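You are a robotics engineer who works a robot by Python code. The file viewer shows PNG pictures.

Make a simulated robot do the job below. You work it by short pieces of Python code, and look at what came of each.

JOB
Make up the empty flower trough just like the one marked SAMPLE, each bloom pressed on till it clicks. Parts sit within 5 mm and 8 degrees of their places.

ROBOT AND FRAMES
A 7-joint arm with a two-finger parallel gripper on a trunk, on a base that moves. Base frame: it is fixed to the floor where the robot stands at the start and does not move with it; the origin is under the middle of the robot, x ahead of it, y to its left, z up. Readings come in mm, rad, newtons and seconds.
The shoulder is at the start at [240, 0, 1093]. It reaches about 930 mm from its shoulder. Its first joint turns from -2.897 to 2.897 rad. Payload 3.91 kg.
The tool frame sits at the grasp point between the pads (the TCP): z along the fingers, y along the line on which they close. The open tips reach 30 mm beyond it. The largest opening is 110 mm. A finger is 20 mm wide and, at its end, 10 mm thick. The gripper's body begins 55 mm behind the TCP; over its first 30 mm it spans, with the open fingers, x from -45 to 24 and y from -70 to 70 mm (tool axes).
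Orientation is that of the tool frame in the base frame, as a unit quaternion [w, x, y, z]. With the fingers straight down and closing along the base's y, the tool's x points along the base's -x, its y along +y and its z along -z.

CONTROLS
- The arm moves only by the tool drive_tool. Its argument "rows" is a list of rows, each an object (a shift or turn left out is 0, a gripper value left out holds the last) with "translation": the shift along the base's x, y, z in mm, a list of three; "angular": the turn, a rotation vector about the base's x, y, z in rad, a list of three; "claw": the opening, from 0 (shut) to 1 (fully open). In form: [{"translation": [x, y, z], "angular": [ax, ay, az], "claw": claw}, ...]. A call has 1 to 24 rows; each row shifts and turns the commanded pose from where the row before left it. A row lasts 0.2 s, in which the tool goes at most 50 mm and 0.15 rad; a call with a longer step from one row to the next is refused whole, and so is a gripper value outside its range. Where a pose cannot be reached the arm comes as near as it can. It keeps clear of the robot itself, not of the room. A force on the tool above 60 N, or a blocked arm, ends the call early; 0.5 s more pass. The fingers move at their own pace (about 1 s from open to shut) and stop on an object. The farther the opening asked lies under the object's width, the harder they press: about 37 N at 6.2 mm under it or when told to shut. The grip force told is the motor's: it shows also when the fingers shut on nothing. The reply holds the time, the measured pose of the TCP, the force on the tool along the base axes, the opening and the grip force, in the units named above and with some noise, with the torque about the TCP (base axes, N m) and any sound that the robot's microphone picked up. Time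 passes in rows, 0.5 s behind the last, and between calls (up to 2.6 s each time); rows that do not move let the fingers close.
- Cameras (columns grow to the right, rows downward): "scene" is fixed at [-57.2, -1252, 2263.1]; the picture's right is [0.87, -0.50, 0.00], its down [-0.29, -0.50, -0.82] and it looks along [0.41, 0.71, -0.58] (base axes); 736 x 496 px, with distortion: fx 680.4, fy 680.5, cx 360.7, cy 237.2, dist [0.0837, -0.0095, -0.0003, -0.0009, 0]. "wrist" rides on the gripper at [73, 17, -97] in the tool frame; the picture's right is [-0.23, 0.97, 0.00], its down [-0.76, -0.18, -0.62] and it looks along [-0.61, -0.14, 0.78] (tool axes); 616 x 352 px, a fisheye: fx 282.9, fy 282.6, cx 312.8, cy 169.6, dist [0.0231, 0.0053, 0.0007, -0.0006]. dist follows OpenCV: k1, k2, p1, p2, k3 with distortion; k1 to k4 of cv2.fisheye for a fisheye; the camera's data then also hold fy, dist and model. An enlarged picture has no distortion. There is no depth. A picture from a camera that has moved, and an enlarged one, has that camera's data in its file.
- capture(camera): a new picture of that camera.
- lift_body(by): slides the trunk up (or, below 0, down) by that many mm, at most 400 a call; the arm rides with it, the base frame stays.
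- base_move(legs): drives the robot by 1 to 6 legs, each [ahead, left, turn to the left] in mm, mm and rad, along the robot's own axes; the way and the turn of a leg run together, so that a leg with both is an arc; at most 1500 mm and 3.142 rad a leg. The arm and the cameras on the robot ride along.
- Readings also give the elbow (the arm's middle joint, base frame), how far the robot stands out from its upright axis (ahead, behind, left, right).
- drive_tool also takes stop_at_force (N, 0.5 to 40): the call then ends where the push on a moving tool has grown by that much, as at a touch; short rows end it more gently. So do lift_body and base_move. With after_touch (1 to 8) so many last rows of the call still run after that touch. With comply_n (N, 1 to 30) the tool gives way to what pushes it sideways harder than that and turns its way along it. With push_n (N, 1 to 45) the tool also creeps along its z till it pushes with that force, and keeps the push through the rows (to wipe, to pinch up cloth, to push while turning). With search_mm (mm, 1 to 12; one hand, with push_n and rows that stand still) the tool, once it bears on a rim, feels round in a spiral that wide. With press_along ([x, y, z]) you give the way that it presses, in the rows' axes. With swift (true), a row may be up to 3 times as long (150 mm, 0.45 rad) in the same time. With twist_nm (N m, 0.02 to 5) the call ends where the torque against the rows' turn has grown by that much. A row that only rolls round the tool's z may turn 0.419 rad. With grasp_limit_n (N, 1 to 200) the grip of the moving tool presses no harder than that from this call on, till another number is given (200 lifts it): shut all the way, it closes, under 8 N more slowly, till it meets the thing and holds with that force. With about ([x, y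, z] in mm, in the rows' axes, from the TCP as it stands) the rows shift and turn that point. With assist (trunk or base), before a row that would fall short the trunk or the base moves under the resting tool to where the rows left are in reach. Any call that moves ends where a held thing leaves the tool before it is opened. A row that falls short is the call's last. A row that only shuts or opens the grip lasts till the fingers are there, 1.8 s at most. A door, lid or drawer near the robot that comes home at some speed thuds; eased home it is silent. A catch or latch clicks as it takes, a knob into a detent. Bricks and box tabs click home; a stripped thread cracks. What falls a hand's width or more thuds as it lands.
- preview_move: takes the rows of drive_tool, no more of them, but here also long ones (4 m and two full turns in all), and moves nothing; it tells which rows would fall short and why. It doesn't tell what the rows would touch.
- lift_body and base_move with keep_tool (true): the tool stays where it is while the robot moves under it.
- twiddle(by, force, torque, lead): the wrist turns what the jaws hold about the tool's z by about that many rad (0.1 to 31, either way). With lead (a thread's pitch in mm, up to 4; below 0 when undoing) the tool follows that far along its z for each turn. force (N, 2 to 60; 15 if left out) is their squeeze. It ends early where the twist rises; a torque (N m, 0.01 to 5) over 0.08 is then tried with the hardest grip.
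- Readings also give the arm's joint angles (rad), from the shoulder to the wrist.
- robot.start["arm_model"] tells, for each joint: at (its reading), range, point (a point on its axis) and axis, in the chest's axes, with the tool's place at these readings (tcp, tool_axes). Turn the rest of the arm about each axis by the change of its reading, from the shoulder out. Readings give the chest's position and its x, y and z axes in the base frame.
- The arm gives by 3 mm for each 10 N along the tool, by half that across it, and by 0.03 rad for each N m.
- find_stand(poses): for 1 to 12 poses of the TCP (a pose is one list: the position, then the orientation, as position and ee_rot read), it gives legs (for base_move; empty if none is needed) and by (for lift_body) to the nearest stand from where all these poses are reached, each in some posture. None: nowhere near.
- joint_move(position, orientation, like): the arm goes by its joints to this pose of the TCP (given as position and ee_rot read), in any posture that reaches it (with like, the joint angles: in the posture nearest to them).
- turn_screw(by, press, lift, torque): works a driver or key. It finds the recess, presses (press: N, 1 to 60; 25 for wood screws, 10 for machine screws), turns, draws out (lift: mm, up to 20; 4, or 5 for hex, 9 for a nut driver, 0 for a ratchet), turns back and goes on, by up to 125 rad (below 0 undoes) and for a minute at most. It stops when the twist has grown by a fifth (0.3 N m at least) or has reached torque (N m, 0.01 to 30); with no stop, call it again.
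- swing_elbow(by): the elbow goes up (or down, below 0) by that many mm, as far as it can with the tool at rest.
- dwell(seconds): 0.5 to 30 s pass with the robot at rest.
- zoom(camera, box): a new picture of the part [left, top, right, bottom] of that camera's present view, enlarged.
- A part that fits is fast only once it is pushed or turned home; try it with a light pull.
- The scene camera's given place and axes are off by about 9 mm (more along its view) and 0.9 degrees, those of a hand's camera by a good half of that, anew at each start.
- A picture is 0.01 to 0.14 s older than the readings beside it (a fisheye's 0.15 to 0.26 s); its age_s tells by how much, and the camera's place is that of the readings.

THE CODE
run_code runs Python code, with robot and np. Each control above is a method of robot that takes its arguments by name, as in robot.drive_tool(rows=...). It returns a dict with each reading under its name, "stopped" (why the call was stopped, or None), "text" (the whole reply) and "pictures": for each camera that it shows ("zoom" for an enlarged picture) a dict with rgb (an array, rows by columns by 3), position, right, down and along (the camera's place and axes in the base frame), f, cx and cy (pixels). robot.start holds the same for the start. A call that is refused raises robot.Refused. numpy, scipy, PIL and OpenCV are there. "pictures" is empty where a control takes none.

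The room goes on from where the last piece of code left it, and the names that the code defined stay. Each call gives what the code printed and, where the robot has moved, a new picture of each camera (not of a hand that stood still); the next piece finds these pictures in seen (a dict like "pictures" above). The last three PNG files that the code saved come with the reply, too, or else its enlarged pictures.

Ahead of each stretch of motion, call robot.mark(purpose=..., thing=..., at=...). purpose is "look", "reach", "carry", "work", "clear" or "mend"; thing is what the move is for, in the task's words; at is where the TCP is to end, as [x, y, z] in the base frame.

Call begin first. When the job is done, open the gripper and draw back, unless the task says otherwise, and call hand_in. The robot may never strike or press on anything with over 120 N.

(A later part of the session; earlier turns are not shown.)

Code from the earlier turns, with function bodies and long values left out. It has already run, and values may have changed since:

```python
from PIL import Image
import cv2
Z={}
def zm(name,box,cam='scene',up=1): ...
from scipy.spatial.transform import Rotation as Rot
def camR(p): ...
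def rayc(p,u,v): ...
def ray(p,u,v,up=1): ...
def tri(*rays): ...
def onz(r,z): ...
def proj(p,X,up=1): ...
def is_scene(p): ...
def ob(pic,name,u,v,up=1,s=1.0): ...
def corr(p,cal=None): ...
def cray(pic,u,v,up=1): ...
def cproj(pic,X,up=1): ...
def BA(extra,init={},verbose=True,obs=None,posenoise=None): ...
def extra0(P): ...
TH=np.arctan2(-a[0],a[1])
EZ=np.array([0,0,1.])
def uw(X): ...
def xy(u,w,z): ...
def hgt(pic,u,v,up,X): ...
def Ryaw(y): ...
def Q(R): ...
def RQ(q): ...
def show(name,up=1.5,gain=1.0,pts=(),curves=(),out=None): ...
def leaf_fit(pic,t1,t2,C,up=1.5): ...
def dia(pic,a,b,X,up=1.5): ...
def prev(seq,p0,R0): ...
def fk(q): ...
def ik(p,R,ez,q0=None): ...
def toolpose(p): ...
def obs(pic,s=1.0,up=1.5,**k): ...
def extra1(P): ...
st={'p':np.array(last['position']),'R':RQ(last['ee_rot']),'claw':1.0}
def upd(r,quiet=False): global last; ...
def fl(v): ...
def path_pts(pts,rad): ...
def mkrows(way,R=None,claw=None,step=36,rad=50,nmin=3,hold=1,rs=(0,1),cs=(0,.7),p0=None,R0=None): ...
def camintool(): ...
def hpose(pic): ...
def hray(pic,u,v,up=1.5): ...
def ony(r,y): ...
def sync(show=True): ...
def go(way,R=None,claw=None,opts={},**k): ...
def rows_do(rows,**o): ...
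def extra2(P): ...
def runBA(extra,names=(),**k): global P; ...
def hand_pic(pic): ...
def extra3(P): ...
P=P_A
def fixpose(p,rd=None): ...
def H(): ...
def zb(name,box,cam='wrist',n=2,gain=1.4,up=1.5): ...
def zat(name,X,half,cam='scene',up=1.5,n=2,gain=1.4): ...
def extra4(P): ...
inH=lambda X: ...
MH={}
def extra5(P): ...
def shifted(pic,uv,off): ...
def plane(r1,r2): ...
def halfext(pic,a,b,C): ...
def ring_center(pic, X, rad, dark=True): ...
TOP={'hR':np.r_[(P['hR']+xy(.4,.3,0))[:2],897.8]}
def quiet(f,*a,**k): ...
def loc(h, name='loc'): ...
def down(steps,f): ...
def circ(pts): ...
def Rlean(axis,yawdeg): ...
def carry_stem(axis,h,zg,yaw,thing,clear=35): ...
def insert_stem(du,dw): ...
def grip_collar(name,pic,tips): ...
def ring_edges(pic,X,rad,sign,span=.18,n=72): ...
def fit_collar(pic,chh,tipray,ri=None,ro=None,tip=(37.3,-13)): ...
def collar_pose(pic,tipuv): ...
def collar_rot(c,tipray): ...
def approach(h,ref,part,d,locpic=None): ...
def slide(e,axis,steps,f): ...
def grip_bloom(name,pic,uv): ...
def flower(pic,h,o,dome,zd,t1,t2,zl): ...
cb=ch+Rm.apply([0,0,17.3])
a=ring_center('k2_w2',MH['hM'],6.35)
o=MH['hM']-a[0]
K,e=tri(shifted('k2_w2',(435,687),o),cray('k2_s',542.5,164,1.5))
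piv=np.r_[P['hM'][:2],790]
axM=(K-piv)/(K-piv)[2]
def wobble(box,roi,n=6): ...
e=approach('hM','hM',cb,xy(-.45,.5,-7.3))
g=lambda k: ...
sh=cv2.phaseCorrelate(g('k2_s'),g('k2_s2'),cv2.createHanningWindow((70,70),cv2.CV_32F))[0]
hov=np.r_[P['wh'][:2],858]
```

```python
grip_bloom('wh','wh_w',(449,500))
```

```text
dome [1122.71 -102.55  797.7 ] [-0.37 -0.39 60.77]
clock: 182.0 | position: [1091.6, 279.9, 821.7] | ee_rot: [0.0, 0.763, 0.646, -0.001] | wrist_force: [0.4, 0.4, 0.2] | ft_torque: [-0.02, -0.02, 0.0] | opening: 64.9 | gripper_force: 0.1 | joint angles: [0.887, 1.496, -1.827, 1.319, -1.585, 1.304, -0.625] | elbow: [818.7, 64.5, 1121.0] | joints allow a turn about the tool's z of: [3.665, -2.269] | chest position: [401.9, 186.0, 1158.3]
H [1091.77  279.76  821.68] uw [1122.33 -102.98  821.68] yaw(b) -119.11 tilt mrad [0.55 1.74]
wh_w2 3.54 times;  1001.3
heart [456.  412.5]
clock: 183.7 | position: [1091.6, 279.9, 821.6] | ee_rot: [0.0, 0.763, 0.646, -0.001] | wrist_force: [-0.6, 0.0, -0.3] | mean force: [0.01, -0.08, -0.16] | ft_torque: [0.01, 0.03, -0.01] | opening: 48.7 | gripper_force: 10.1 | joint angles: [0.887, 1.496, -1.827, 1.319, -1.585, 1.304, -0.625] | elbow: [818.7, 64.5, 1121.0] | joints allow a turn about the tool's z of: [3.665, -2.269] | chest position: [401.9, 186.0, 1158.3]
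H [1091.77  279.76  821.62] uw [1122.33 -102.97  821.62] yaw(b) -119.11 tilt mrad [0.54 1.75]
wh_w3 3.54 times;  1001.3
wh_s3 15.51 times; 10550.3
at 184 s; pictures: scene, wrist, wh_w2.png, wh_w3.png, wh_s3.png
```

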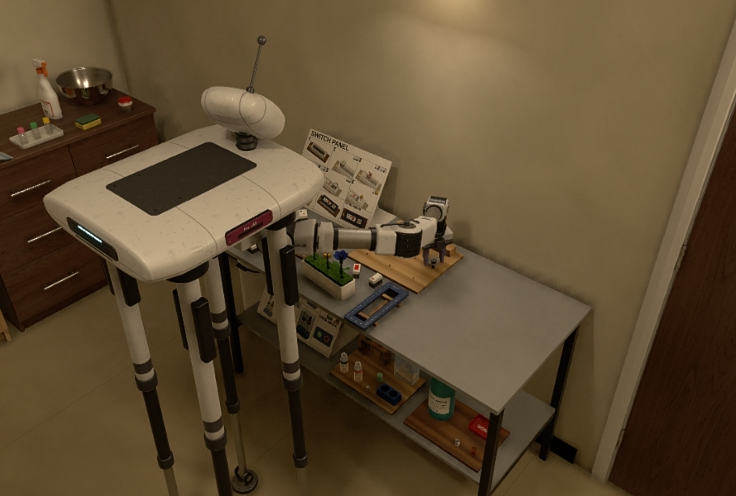

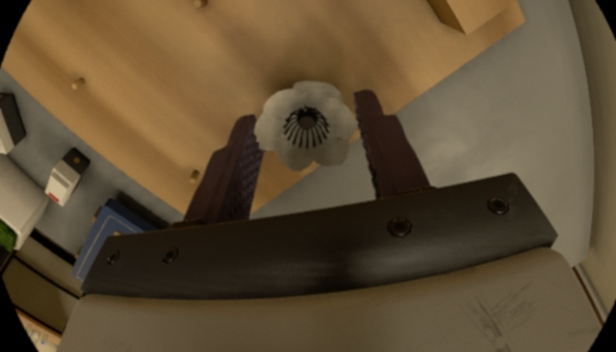

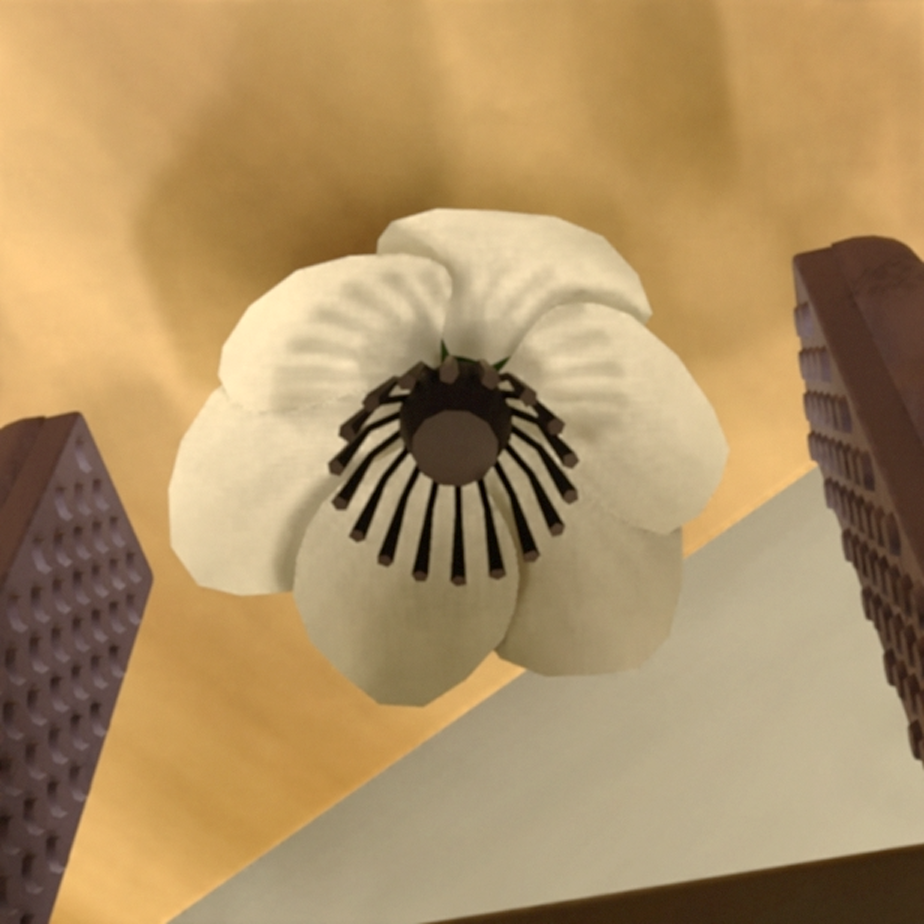

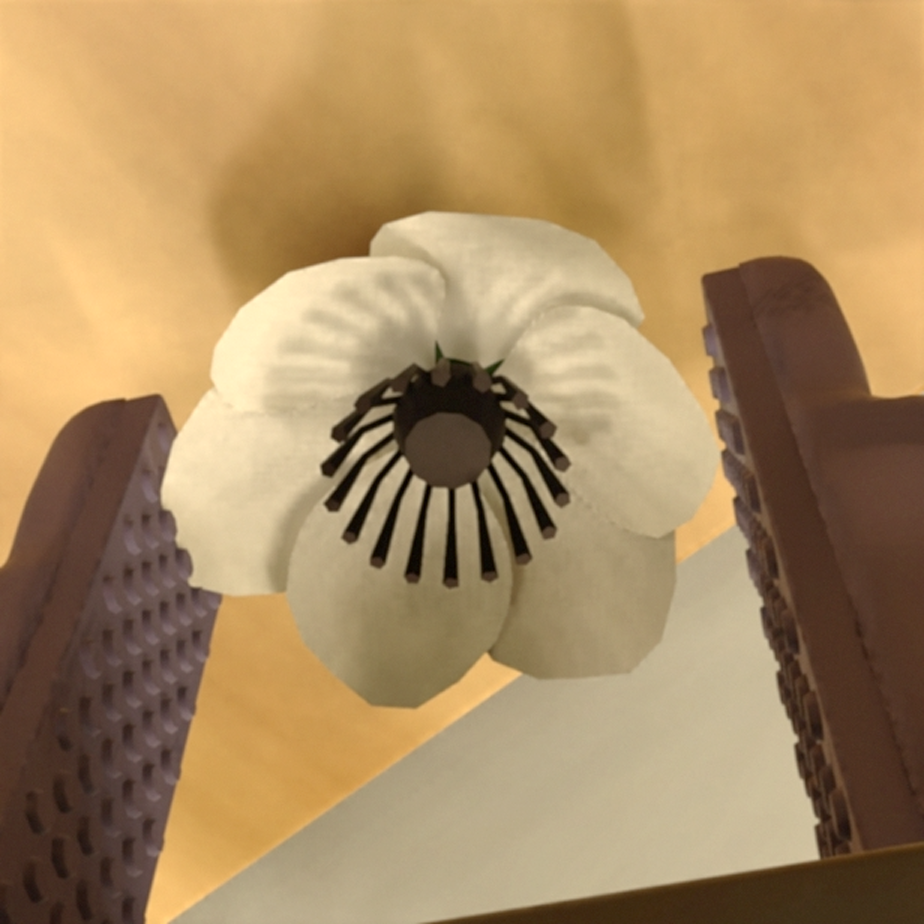

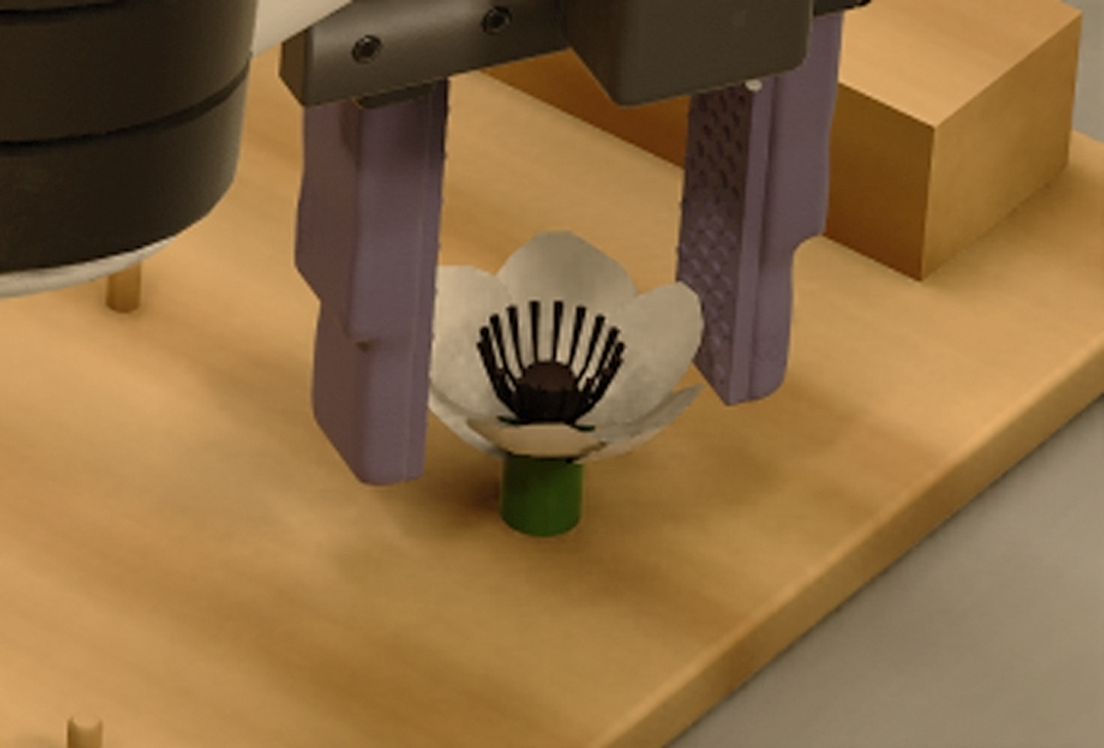

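```python
dw=onz(cray('wh_w3',447,450,1.5),797.7); sb=inH(dw-[0,0,26.5]); Rg=Rot.from_rotvec([0,0,np.radians(-6.7)])*st['R']; hov=TOP['hM']+[0,0,12]-Rg.apply(sb)
print(dw,sb,hov,st['p'],TOP,P,MH)
```

```text
[1091.86  280.24  797.7 ] [ 0.58  0.02 50.42] [ 736.9   396.73 1029.82] [1091.77  279.76  821.62] {'hR': array([753.45, 329.42, 897.6 ]), 'hL': array([720.57, 465.36, 932.2 ]), 'hM': array([737.04, 397.19, 967.4 ])} {'FLf60': array([ -9.62, -30.7 ,  29.54]), 'FLf77': array([ -9.66, -39.13,  29.51]), 'FLn60': array([  9.64, -30.7 ,  29.53]), 'FLn77': array([  9.63, -39.11,  29.52]), 'FRn110': array([ 9.64, 55.69, 29.53]), 'FRn60': array([ 9.64, 30.71, 29.53]), 'FRn77': array([ 9.63, 39.13, 29.52]), 'bFL': array([864.18, 495.61, 769.88]), 'bFR': array([970.32, 195.31, 769.93]), 'bl': array([1012.81,  505.87,  797.86]), 'cBR': array([1432.83, -136.18,  759.07]), 'cFL': array([457.18, 887.36, 759.07]), 'cFR': array([ 888.23, -328.57,  759.09]), 'cd1': array([985.98, 589.98, 788.67]), 'cd2': array([949.11, 695.78, 788.42]), 'cd3': array([937.72, 725.05, 786.07]), 'cd4': array([966.11, 701.68, 819.12]), 'cd5': array([969.19, 672.62, 807.91]), 'fing': array([ 621.48, -212.9 , 1039.54]), 'fing2': array([ 639.73, -212.73, 1038.75]), 'fingA': array([1141.6 ,  440.61,  918.28]), 'fingB': array([1160.63,  442.97,  918.14]), 'hL': array([721.07, 465.13, 813.3 ]), 'hM': array([737.37, 397.09, 813.3 ]), 'hR': array([753.68, 329.05, 813.31]), 'l1': array([928.33, 460.41, 787.67]), 'l1a': array([911.53, 494.38, 799.32]), 'l1b': array([945.95, 427.61, 801.07]), 'l2': array([963.32, 361.51, 787.67]), 'l2a': array([958.22, 399.34, 799.4 ]), 'l2b': array([968.51, 325.06, 801.11]), 'l3': array([998.04, 262.42, 787.68]), 'l3a': array([975.22, 292.15, 799.38]), 'l3b': array([1021.72,  233.67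,  801.11]), 'legBRfoot': array([1381.  , -137.09,    0.  ]), 'legBRtop': array([1381.09, -137.21,  695.65]), 'legFRlow': array([ 930.66, -297.24,  306.89]), 'legFRtop': array([ 930.41, -296.98,  684.2 ]), 'mL': array([852.57, 703.69, 773.05]), 'mM': array([879.24, 639.19, 773.05]), 'mR': array([905.91, 574.35, 773.07]), 'mc1': array([818.05, 718.87, 773.01]), 'mc2': array([866.45, 738.7 , 773.06]), 'mc3': array([940.51, 559.07, 773.03]), 'mc4': array([891.91, 538.87, 773.02]), 'mc4b': array([892.42, 539.85, 759.4 ]), 'nL': array([882.93, 712.78, 773.05]), 'nM': array([908.77, 647.65, 773.07]), 'nR': array([934.42, 582.69, 773.06]), 'nc1': array([848.82, 728.73, 773.05]), 'nc3': array([968.81, 567.07, 773.05]), 'nc4': array([919.79, 547.57, 773.05]), 'oL': array([774.69, 493.43, 872.97]), 'oM': array([791.23, 425.41, 873.11]), 'oR': array([807.77, 357.39, 873.25]), 'rd': array([1065.93,  355.27,  797.85]), 'rkBL': array([1127.37,  557.07,  801.53]), 'rkBR': array([1213.3 ,  312.6 ,  799.98]), 'rkFL': array([1090.17,  543.77,  801.5 ]), 'rkFR': array([1176.2 ,  299.15,  801.56]), 'rkFRb': array([1176.38,  299.21,  771.88]), 'rsB': array([859.14, 397.67, 793.38]), 'rsC': array([847.67, 406.4 , 792.82]), 's1h': array([1118.77,  522.4 ,  801.57]), 's1k': array([1121.66,  522.1 ,  875.52]), 's1t': array([1123.05,  521.48,  926.35]), 's2h': array([1151.94,  428.  ,  801.56]), 's2k': array([1152.03,  427.95,  841.17]), 's2t': array([1151.69,  427.99,  892.05]), 's3h': array([1185.05,  333.76,  801.67]), 's3k': array([1189.06,  332.41,  911.49]), 'screw1': array([724.61, 568.74, 772.7 ]), 'screw2': array([807.8 , 597.9 , 772.71]), 'sockdot': array([819.41, 779.59, 770.1 ]), 'wh': array([1092.41,  279.85,  797.85]), 's3t': array([1190.45,  332.35,  962.3 ])} {'hL': array([721.89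, 464.28, 827.3 ]), 'hM': array([738.26, 396.26, 827.3 ]), 'hR': array([754.7 , 328.27, 827.3 ])}
at 184 s; pictures: none, as the robot has not moved
```

```python
robot.mark(purpose='carry',thing='white bloom',at=fl(hov))
r=go([np.r_[st['p'][:2],hov[2]+28],hov+[0,0,28],hov],Rg,claw=0.2,step=42,rad=115,rs=(.25,.9),hold=2,opts=dict(grasp_limit_n=25))
print(r['text'][:600])
zb('wh_h1',[230,50,390,210]); zb('wh_h2',[280,20,344,89])
try:
    o=loc('hM')
except Exception as ex: print(ex)
```

```text
clock: 188.4 | position: [736.8, 396.7, 1030.1] | ee_rot: [0.001, 0.798, 0.602, -0.001] | wrist_force: [0.1, -1.6, -0.7] | mean force: [-0.17, 0.04, -0.23] | ft_torque: [0.02, -0.01, -0.01] | opening: 48.3 | gripper_force: 22.0 | joint angles: [0.981, 1.862, -1.405, 2.454, -1.258, 1.45, 0.524] | elbow: [793.1, 43.8, 1268.2] | joints allow a turn about the tool's z of: [2.443, -3.491] | chest position: [401.9, 186.0, 1158.7]
H [ 737.43  396.75 1030.36] uw [ 827.82  126.18 1030.36] yaw(b) -125.57 tilt mrad [-0.21  2.17]
clock: 188.4
position: [736.8, 396.7, 1030.1]
ee_rot: [0.001, 0.798, 0.602, -0.001]
wrist_force: [0.1, -1.6, -0.7]
mean force: [-0.17, 0.04, -0.23]
ft_torque: [0.02, -0.01, -0.01]
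opening: 48.3
gripper_force: 22.0
joint angles: [0.981, 1.862, -1.405, 2.454, -1.258, 1.45, 0.524]
elbow: [793.1, 43.8, 1268.2]
joints allow a turn about the tool's z of: [2.443, -3.491]
trunk travel left (down, up): [-674.0, 8.0]
robot x, y, heading: [270.0, 137.2, 0.338]
stands out: [608.0, 340.0, 340.0, 340.0]
chest position: [401.9, 186.0, 1158.7]
chest axes: [[0.9437, 0.3307, 0.0], [-0.3307, 0.9437, 0.0], [0.0, 
wh_h1 3.54 times;  1001.3
wh_h2 7.50 times;  2121.2
loc hM [0.88 0.17 0.  ] 6.32 0.077
at 188 s; pictures: scene, wrist, wh_h1.png, wh_h2.png, loc.png
```

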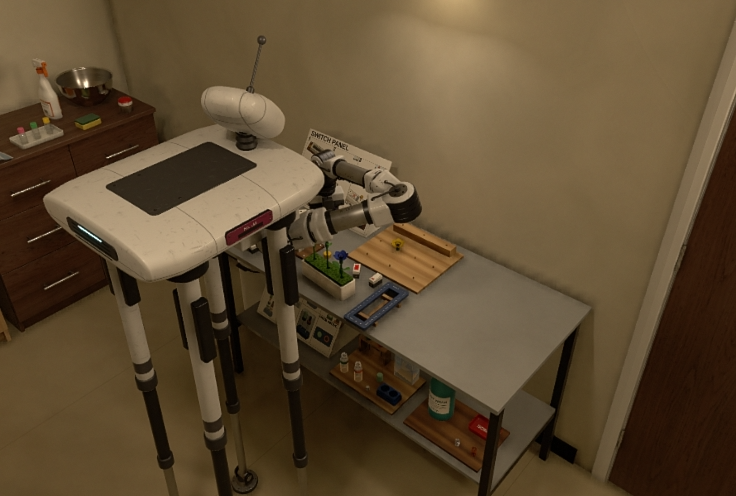

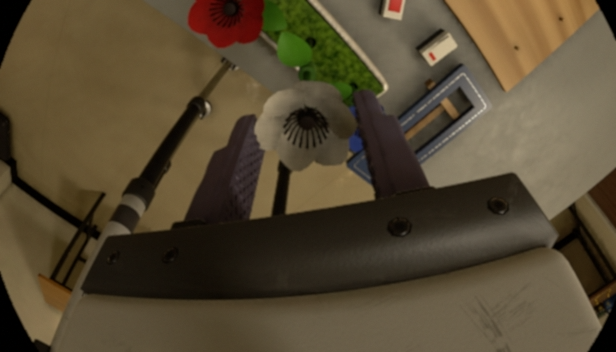

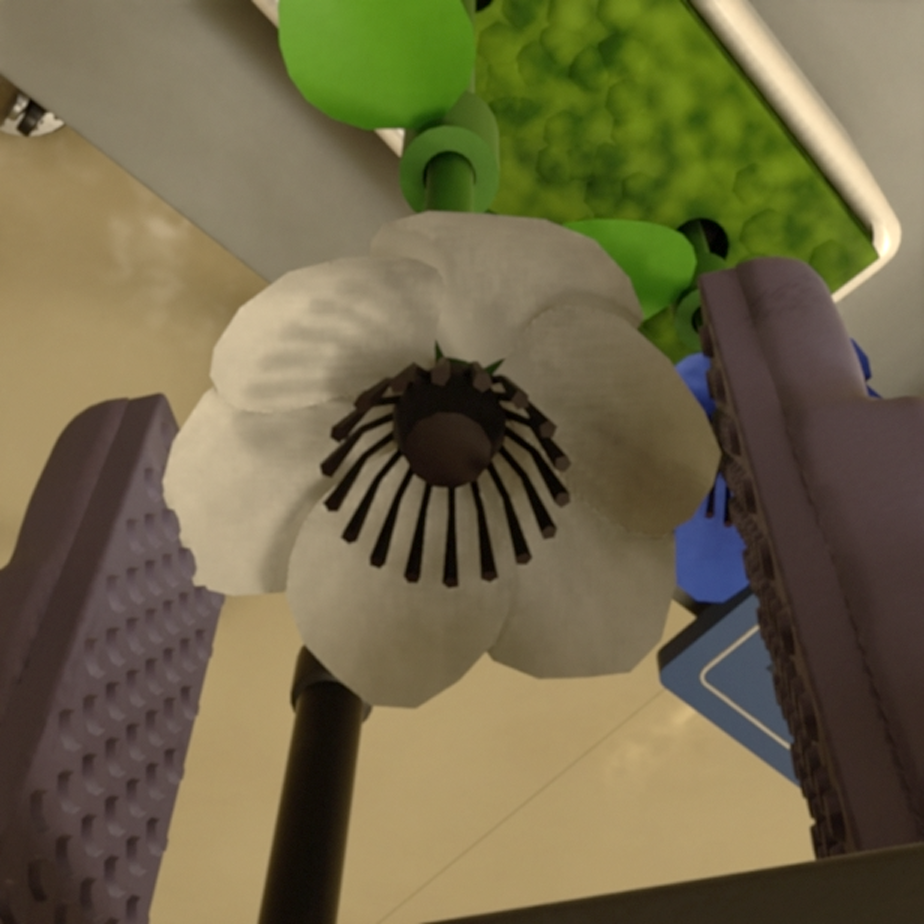

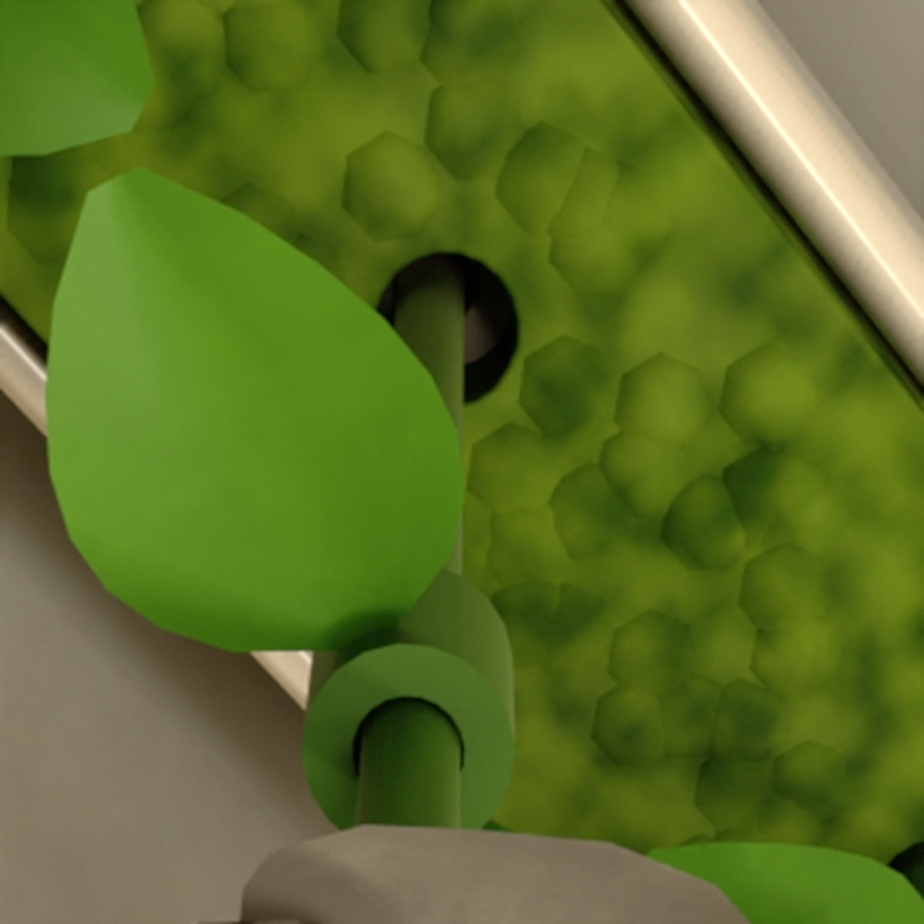

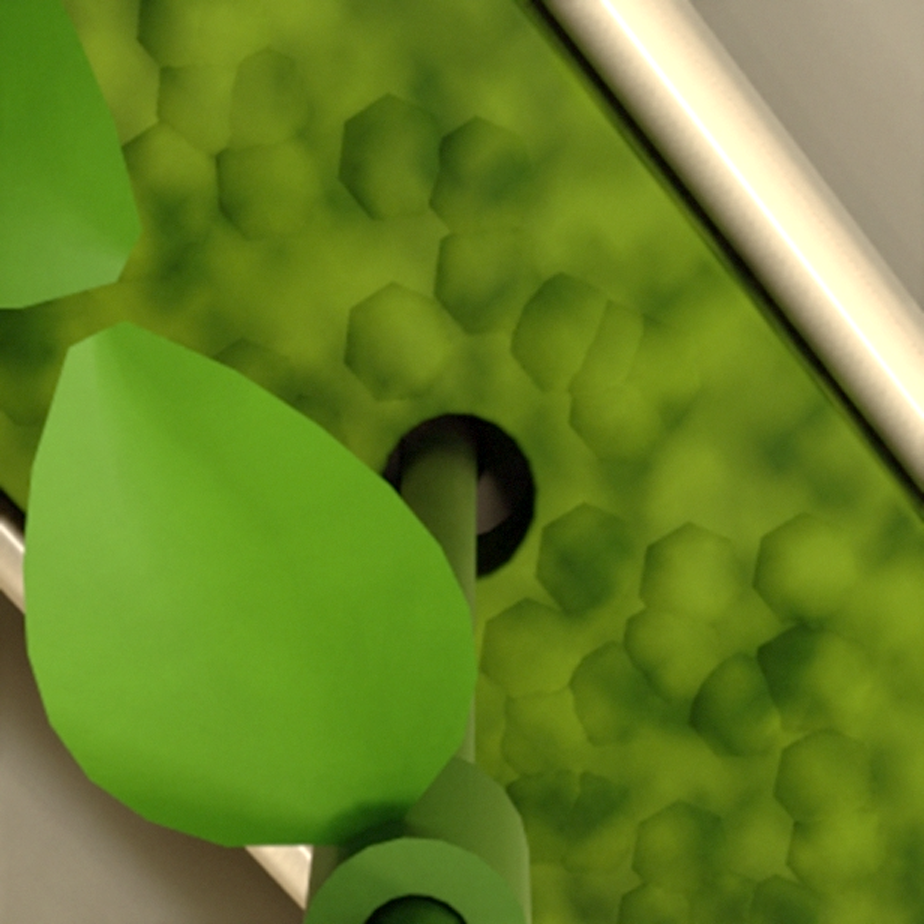

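```python
for uv in [(409,748),(409,750)]:
    for z in (932.5,933.5,934.5):
        c=onz(shifted('wh_h2',uv,o),z); print(uv,z,uw(c-P['hM']))
# fit circle to hand-picked outer ring points
pts=[(303,750),(312,705),(340,668),(375,649),(410,644),(450,652),(485,677),(507,712),(514,752),(505,795),(312,795)]
from scipy.optimize import least_squares
for z in (932.5,933.5):
    Q=np.array([onz(shifted('wh_h2',p,o),z)[:2] for p in pts])
    s=least_squares(lambda x: np.linalg.norm(Q-x[:2],axis=1)-x[2],np.r_[Q.mean(0),6]); print(z,uw(np.r_[s.x[:2],z]-P['hM']),s.x[2],np.abs(s.fun).max())
print('TOP',uw(TOP['hM']-P['hM']))
print('socket',uw(st['p']+o+st['R'].apply(sb)-P['hM']))
zat('wh_s0',P['hM']+[0,0,62],18,n=1)
```

```text
(409, 748) 932.5 [ -0.15   0.38 119.2 ]
(409, 748) 933.5 [  0.13   0.59 120.2 ]
(409, 748) 934.5 [  0.41   0.81 121.2 ]
(409, 750) 932.5 [ -0.24   0.3  119.2 ]
(409, 750) 933.5 [  0.04   0.51 120.2 ]
(409, 750) 934.5 [  0.32   0.73 121.2 ]
932.5 [ -0.35   0.24 119.2 ] 6.520479111170656 0.05729543639457635
933.5 [ -0.08   0.46 120.2 ] 6.487071150268536 0.05700188073340584
TOP [ -0.28   0.21 154.1 ]
socket [  1.14   0.19 166.64]
wh_s0 13.87 times; 9434.6
at 188 s; pictures: wh_s0.png
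```

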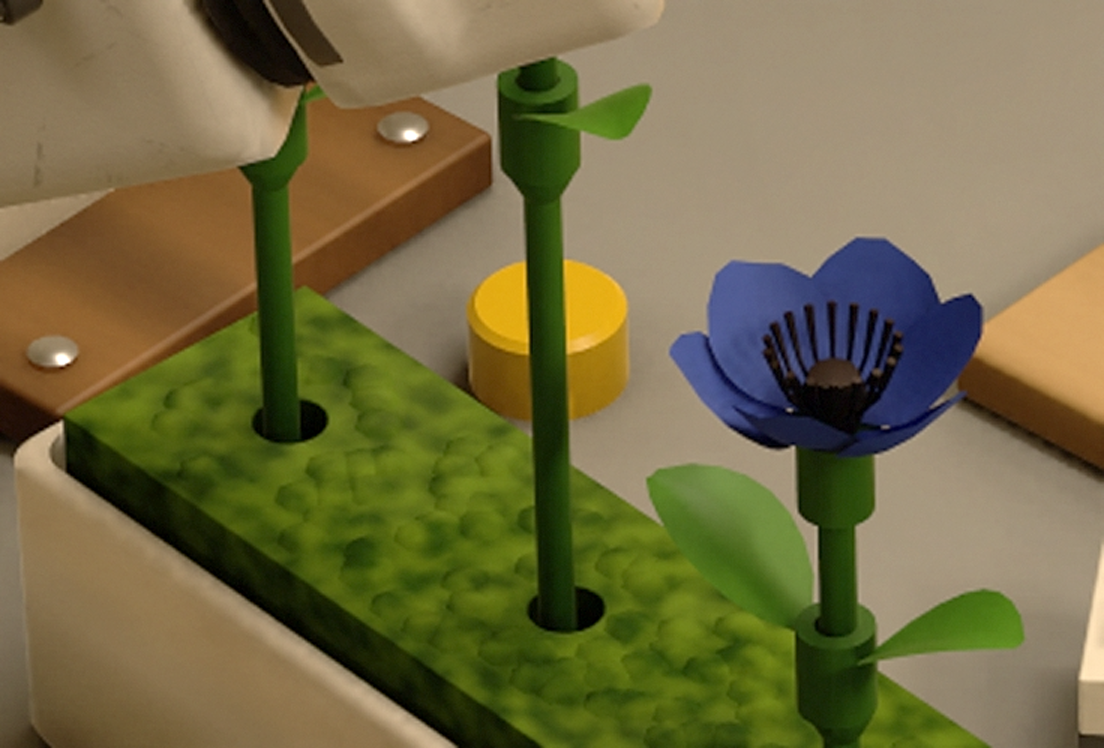

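```python
TOP['hM']=np.r_[(P['hM']+xy(-0.15,0.42,0))[:2],967.4]
robot.mark(purpose='carry',thing='white bloom',at=fl(st['p']+xy(-1.3,0.2,-10)))
e=approach('hM','hM',sb,xy(-1.3,0.2,-10))
```

```text
clock: 189.4 | position: [735.7, 397.6, 1020.4] | ee_rot: [0.001, 0.798, 0.602, -0.001] | wrist_force: [-0.8, -0.8, 0.1] | ft_torque: [0.0, 0.01, 0.02] | opening: 48.3 | gripper_force: 21.7 | joint angles: [0.974, 1.855, -1.438, 2.464, -1.29, 1.435, 0.534] | elbow: [797.2, 43.1, 1265.9] | joints allow a turn about the tool's z of: [2.443, -3.491] | chest position: [401.9, 186.1, 1158.7]
H [ 736.14  397.08 1019.58] uw [ 826.72  126.92 1019.58] yaw(b) -125.53 tilt mrad [0.44 2.52]
loc hM [ 0.71 -0.69  0.  ] 6.28 0.07
part - top [-0.03 -0.36  1.77]
at 189 s; pictures: scene, wrist, loc.png
```

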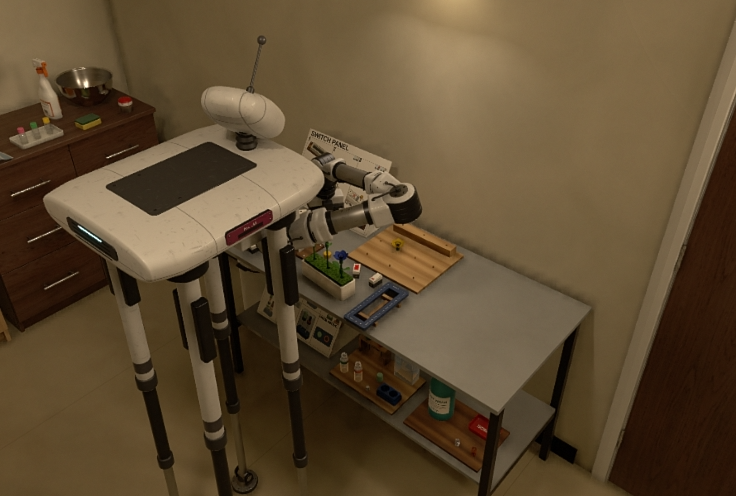

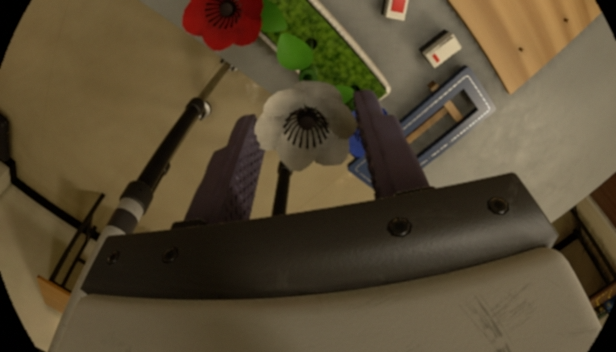

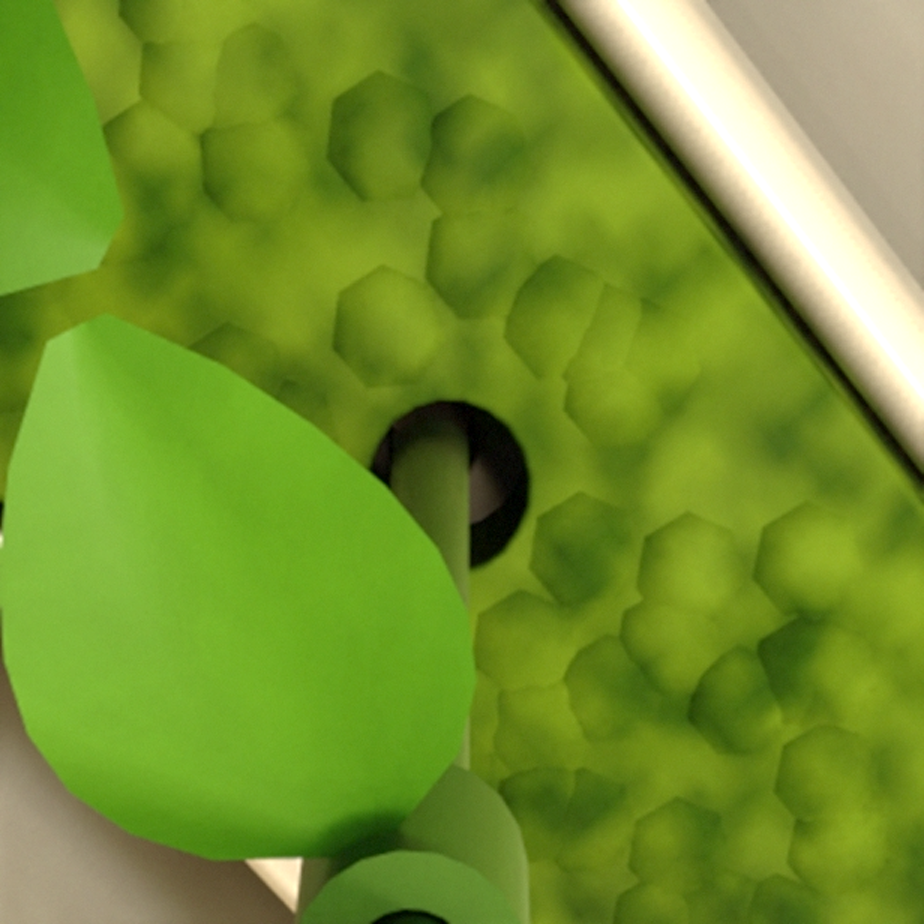

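```python
robot.mark(purpose='work',thing='white bloom',at=fl(st['p']+[0,0,-12.5]))
r=slide(e,EZ,[.8]+[1.5]*11,5)
print(r['stopped'], [l for l in r['text'].split('\n') if 'heard' in l])
print('socket bottom',st['p'][2]-sb[2])
zb('wh_p1',[230,50,390,210]); zat('wh_s1',P['hM']+[0,0,62],18,n=1)
```

```text
clock: 192.2 | position: [734.2, 397.3, 1008.3] | ee_rot: [0.001, 0.798, 0.602, -0.001] | wrist_force: [1.2, -0.3, 0.0] | ft_torque: [0.02, -0.04, 0.0] | opening: 48.3 | gripper_force: 21.9 | joint angles: [0.967, 1.847, -1.473, 2.475, -1.323, 1.417, 0.546] | elbow: [797.1, 44.2, 1260.1] | joints allow a turn about the tool's z of: [2.443, -3.491] | chest position: [401.8, 186.0, 1158.7] | heard: snap | stopped in row 11: the force on the tool changed by as much as was asked; the commanded pose now lies on the row's line, as far along as the tool got
H [ 734.41  397.17 1008.55] uw [ 825.13  127.59 1008.55] yaw(b) -125.55 tilt mrad [0.12 1.86]
stopped in row 11: the force on the tool changed by as much as was asked; the commanded pose now lies on the row's line, as far along as the tool got ['heard: snap']
socket bottom 958.1314527823932
wh_p1 3.54 times;  1001.3
wh_s1 13.87 times; 9434.6
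at 192 s; pictures: scene, wrist, wh_p1.png, wh_s1.png
```

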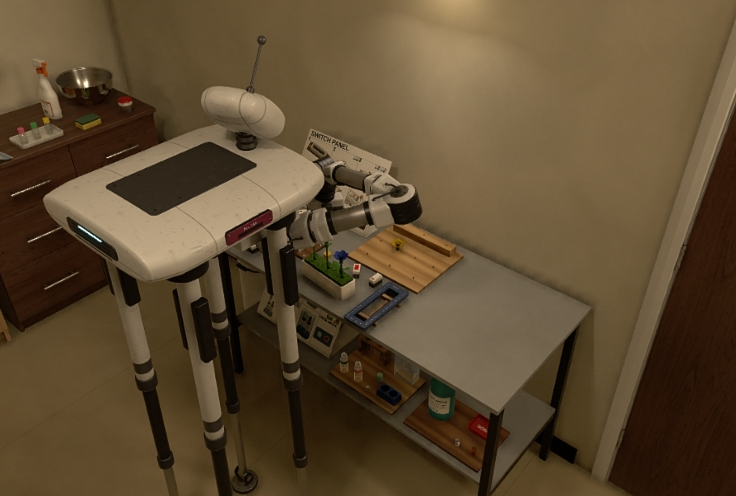

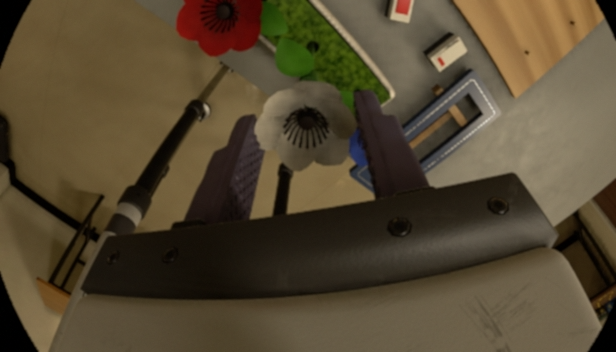

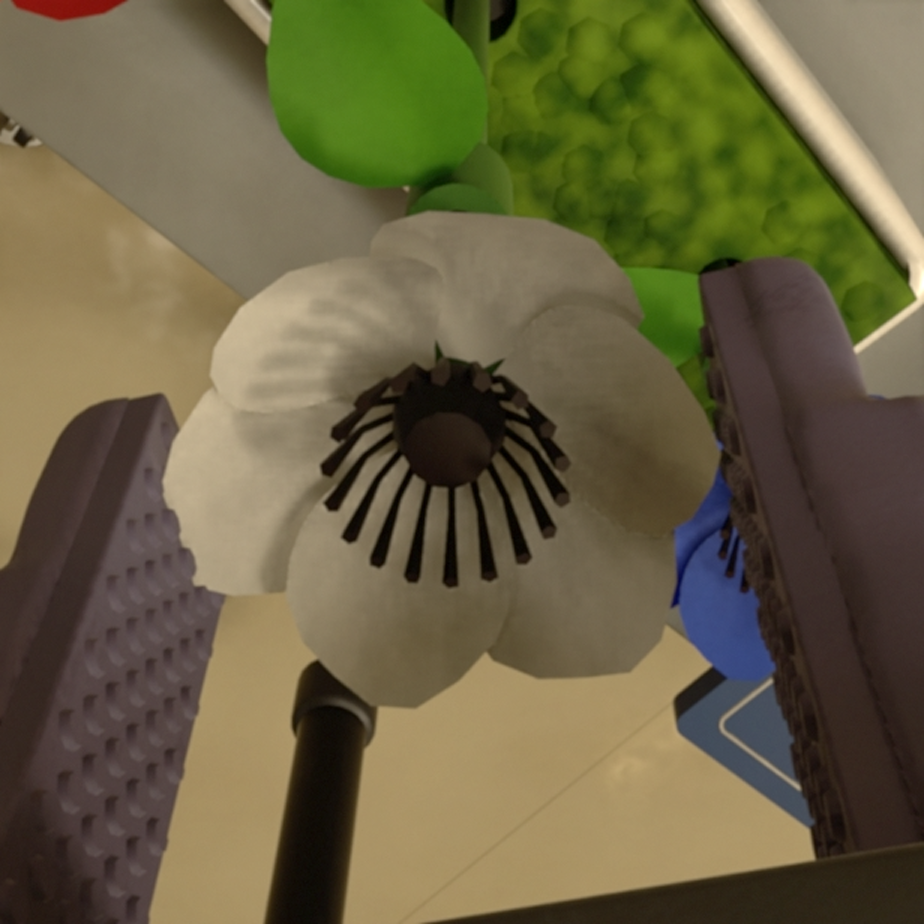

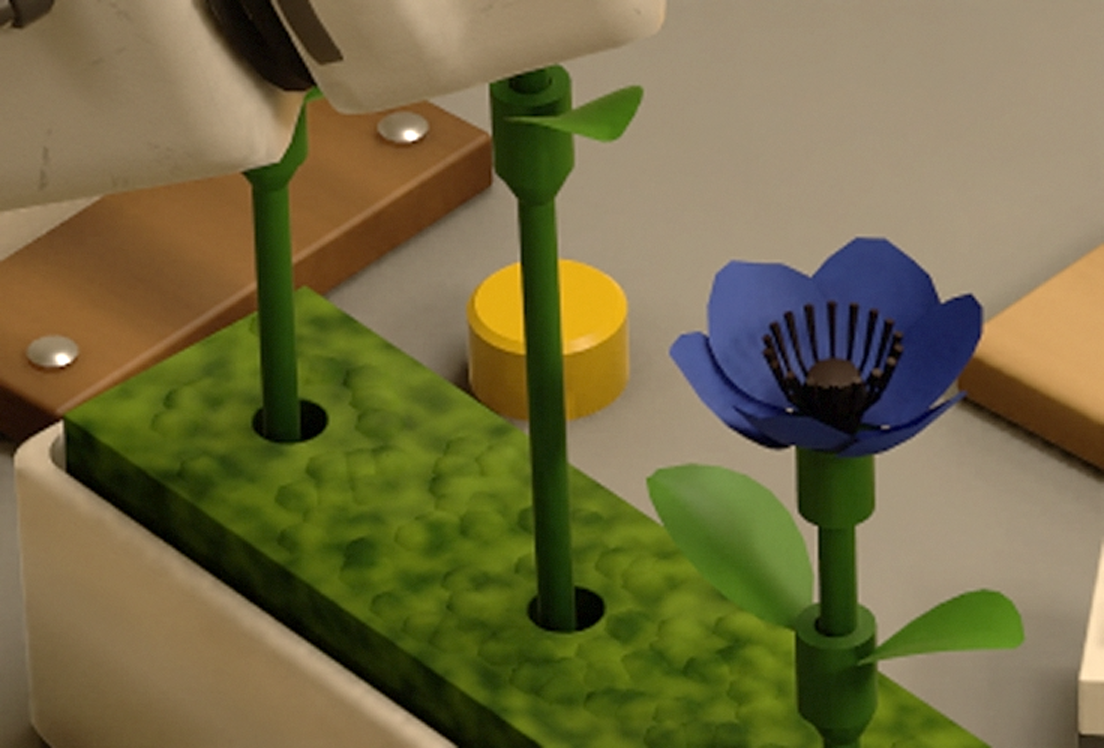

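```python
o=quiet(loc,'hM') if False else loc('hM')
print('socket',uw(st['p']+o+st['R'].apply(sb)-P['hM']))
robot.mark(purpose='work',thing='white bloom',at=fl(st['p']+xy(1.0,-0.3,4.5)))
r=rows_do([{'translation':fl(xy(0.33,-0.1,1.5))}]*3,stop_at_force=4)
print(r['stopped'], [l for l in r['text'].split('\n') if 'heard' in l])
o=loc('hM'); print('socket',uw(st['p']+o+st['R'].apply(sb)-P['hM']))
zb('wh_p2',[230,50,390,210]); zat('wh_s2',P['hM']+[0,0,62],18,n=1)
```

```text
loc hM [1.52 0.22 0.  ] 6.33 0.048
socket [ -0.93   1.67 144.83]
clock: 193.2 | position: [735.5, 397.9, 1013.5] | ee_rot: [0.0, 0.798, 0.602, -0.002] | wrist_force: [-1.2, 0.8, 0.1] | ft_torque: [0.02, 0.16, 0.03] | opening: 48.3 | gripper_force: 21.7 | joint angles: [0.969, 1.85, -1.459, 2.468, -1.309, 1.424, 0.538] | elbow: [795.2, 40.6, 1260.4] | joints allow a turn about the tool's z of: [2.443, -3.491] | chest position: [401.9, 186.1, 1158.7]
H [ 735.61  397.33 1013.27] uw [ 826.3   127.34 1013.27] yaw(b) -125.56 tilt mrad [2.76 2.97]
None []
loc hM [ 1.5  -0.54  0.  ] 6.39 0.02
socket [  0.09   0.64 149.55]
wh_p2 3.54 times;  1001.3
wh_s2 13.87 times; 9434.6
at 193 s; pictures: scene, wrist, loc.png, wh_p2.png, wh_s2.png
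```

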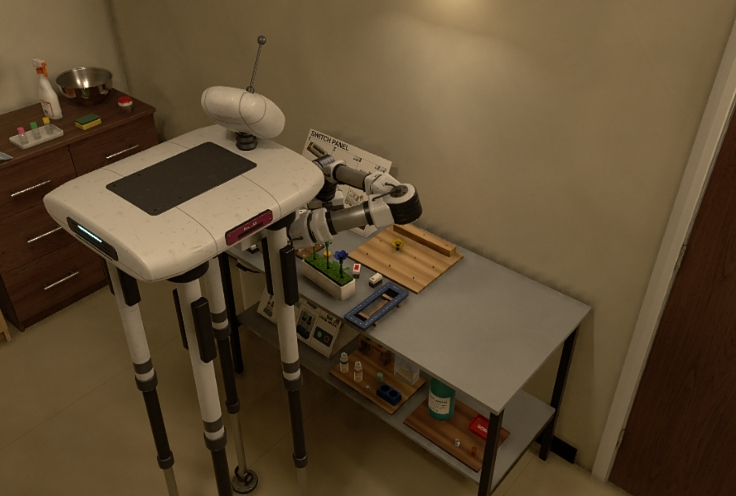

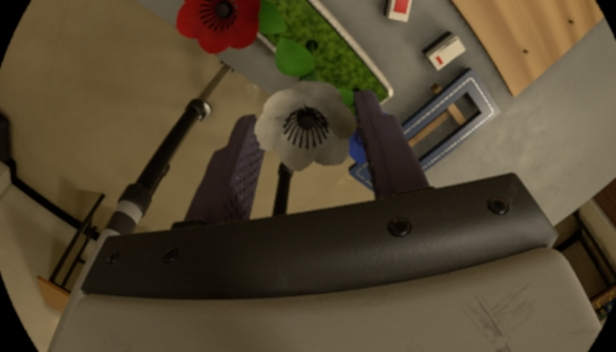

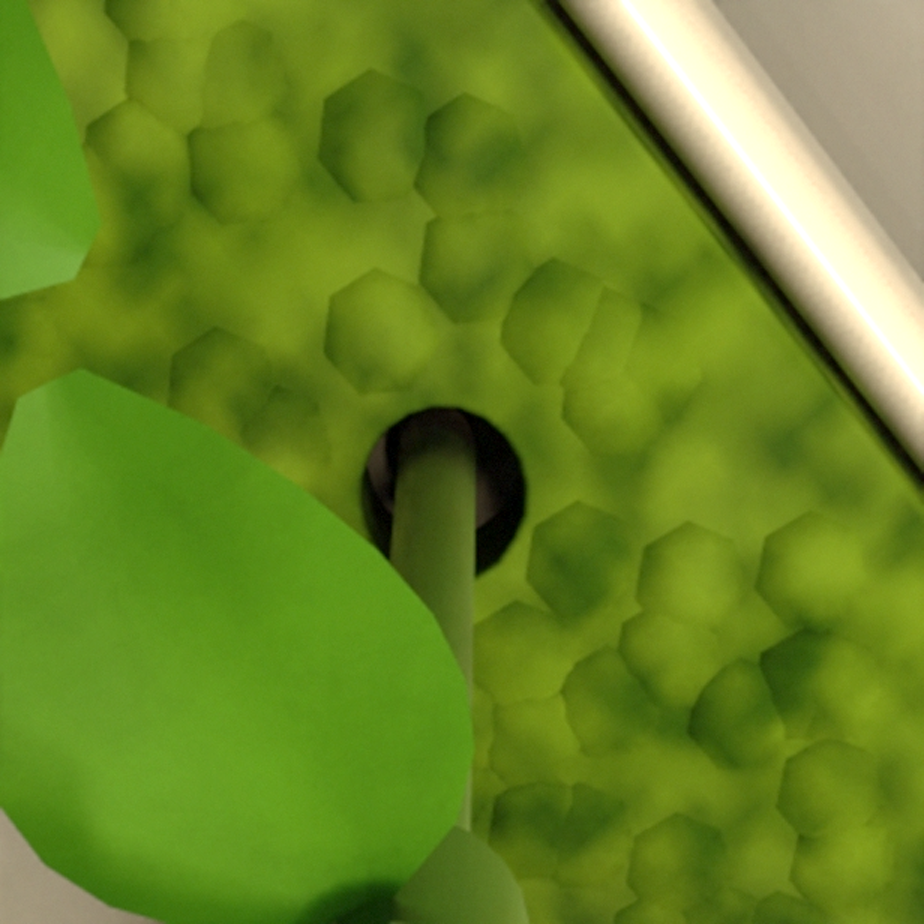

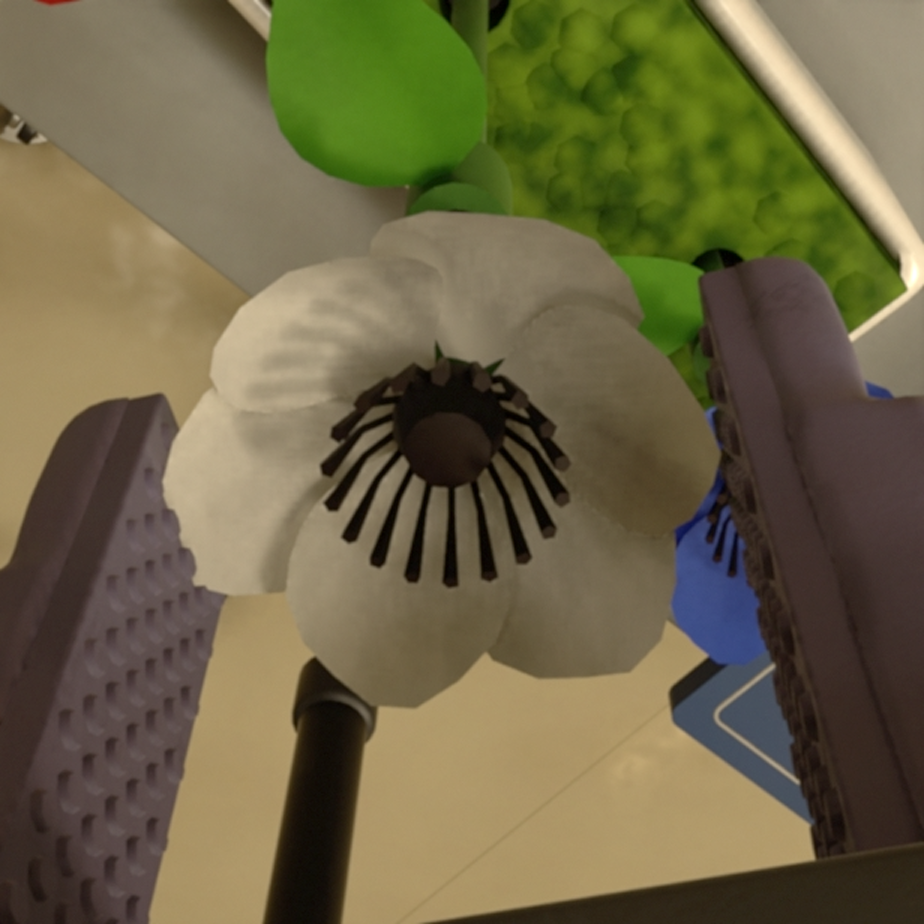

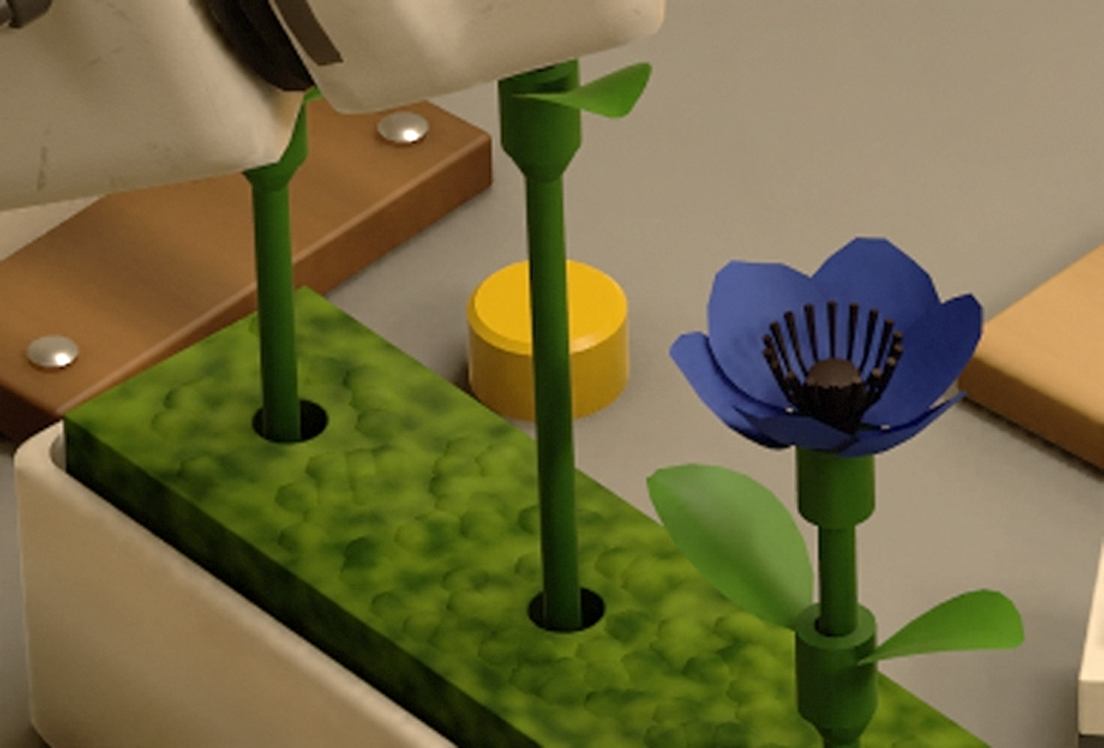

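```python
robot.mark(purpose='work',thing='white bloom',at=fl(st['p']+[0,0,-5]))
r=down([1.5]*5,3)
print(r['stopped'], [l for l in r['text'].split('\n') if 'heard' in l])
o=loc('hM'); print('socket',uw(st['p']+o+st['R'].apply(sb)-P['hM']))
zb('wh_p3',[230,50,390,210]); zat('wh_s3',P['hM']+[0,0,62],18,n=1)
```

```text
clock: 194.7 | position: [733.8, 396.1, 1008.4] | ee_rot: [0.001, 0.798, 0.602, 0.0] | wrist_force: [-0.2, 0.2, 1.0] | ft_torque: [0.05, 0.12, -0.04] | opening: 48.3 | gripper_force: 22.6 | joint angles: [0.969, 1.847, -1.473, 2.475, -1.325, 1.415, 0.545] | elbow: [797.8, 43.9, 1257.7] | joints allow a turn about the tool's z of: [2.443, -3.491] | chest position: [401.8, 186.0, 1158.7] | stopped in row 5: the force on the tool changed by as much as was asked; the commanded pose now lies on the row's line, as far along as the tool got
H [ 734.87  396.07 1008.55] uw [ 825.19  126.4  1008.55] yaw(b) -125.55 tilt mrad [-1.5   1.79]
stopped in row 5: the force on the tool changed by as much as was asked; the commanded pose now lies on the row's line, as far along as the tool got []
loc hM [1.53 0.53 0.  ] 6.33 0.048
socket [ -0.78   0.75 144.83]
wh_p3 3.54 times;  1001.3
wh_s3 13.87 times; 9434.6
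at 195 s; pictures: scene, wrist, loc.png, wh_p3.png, wh_s3.png
```

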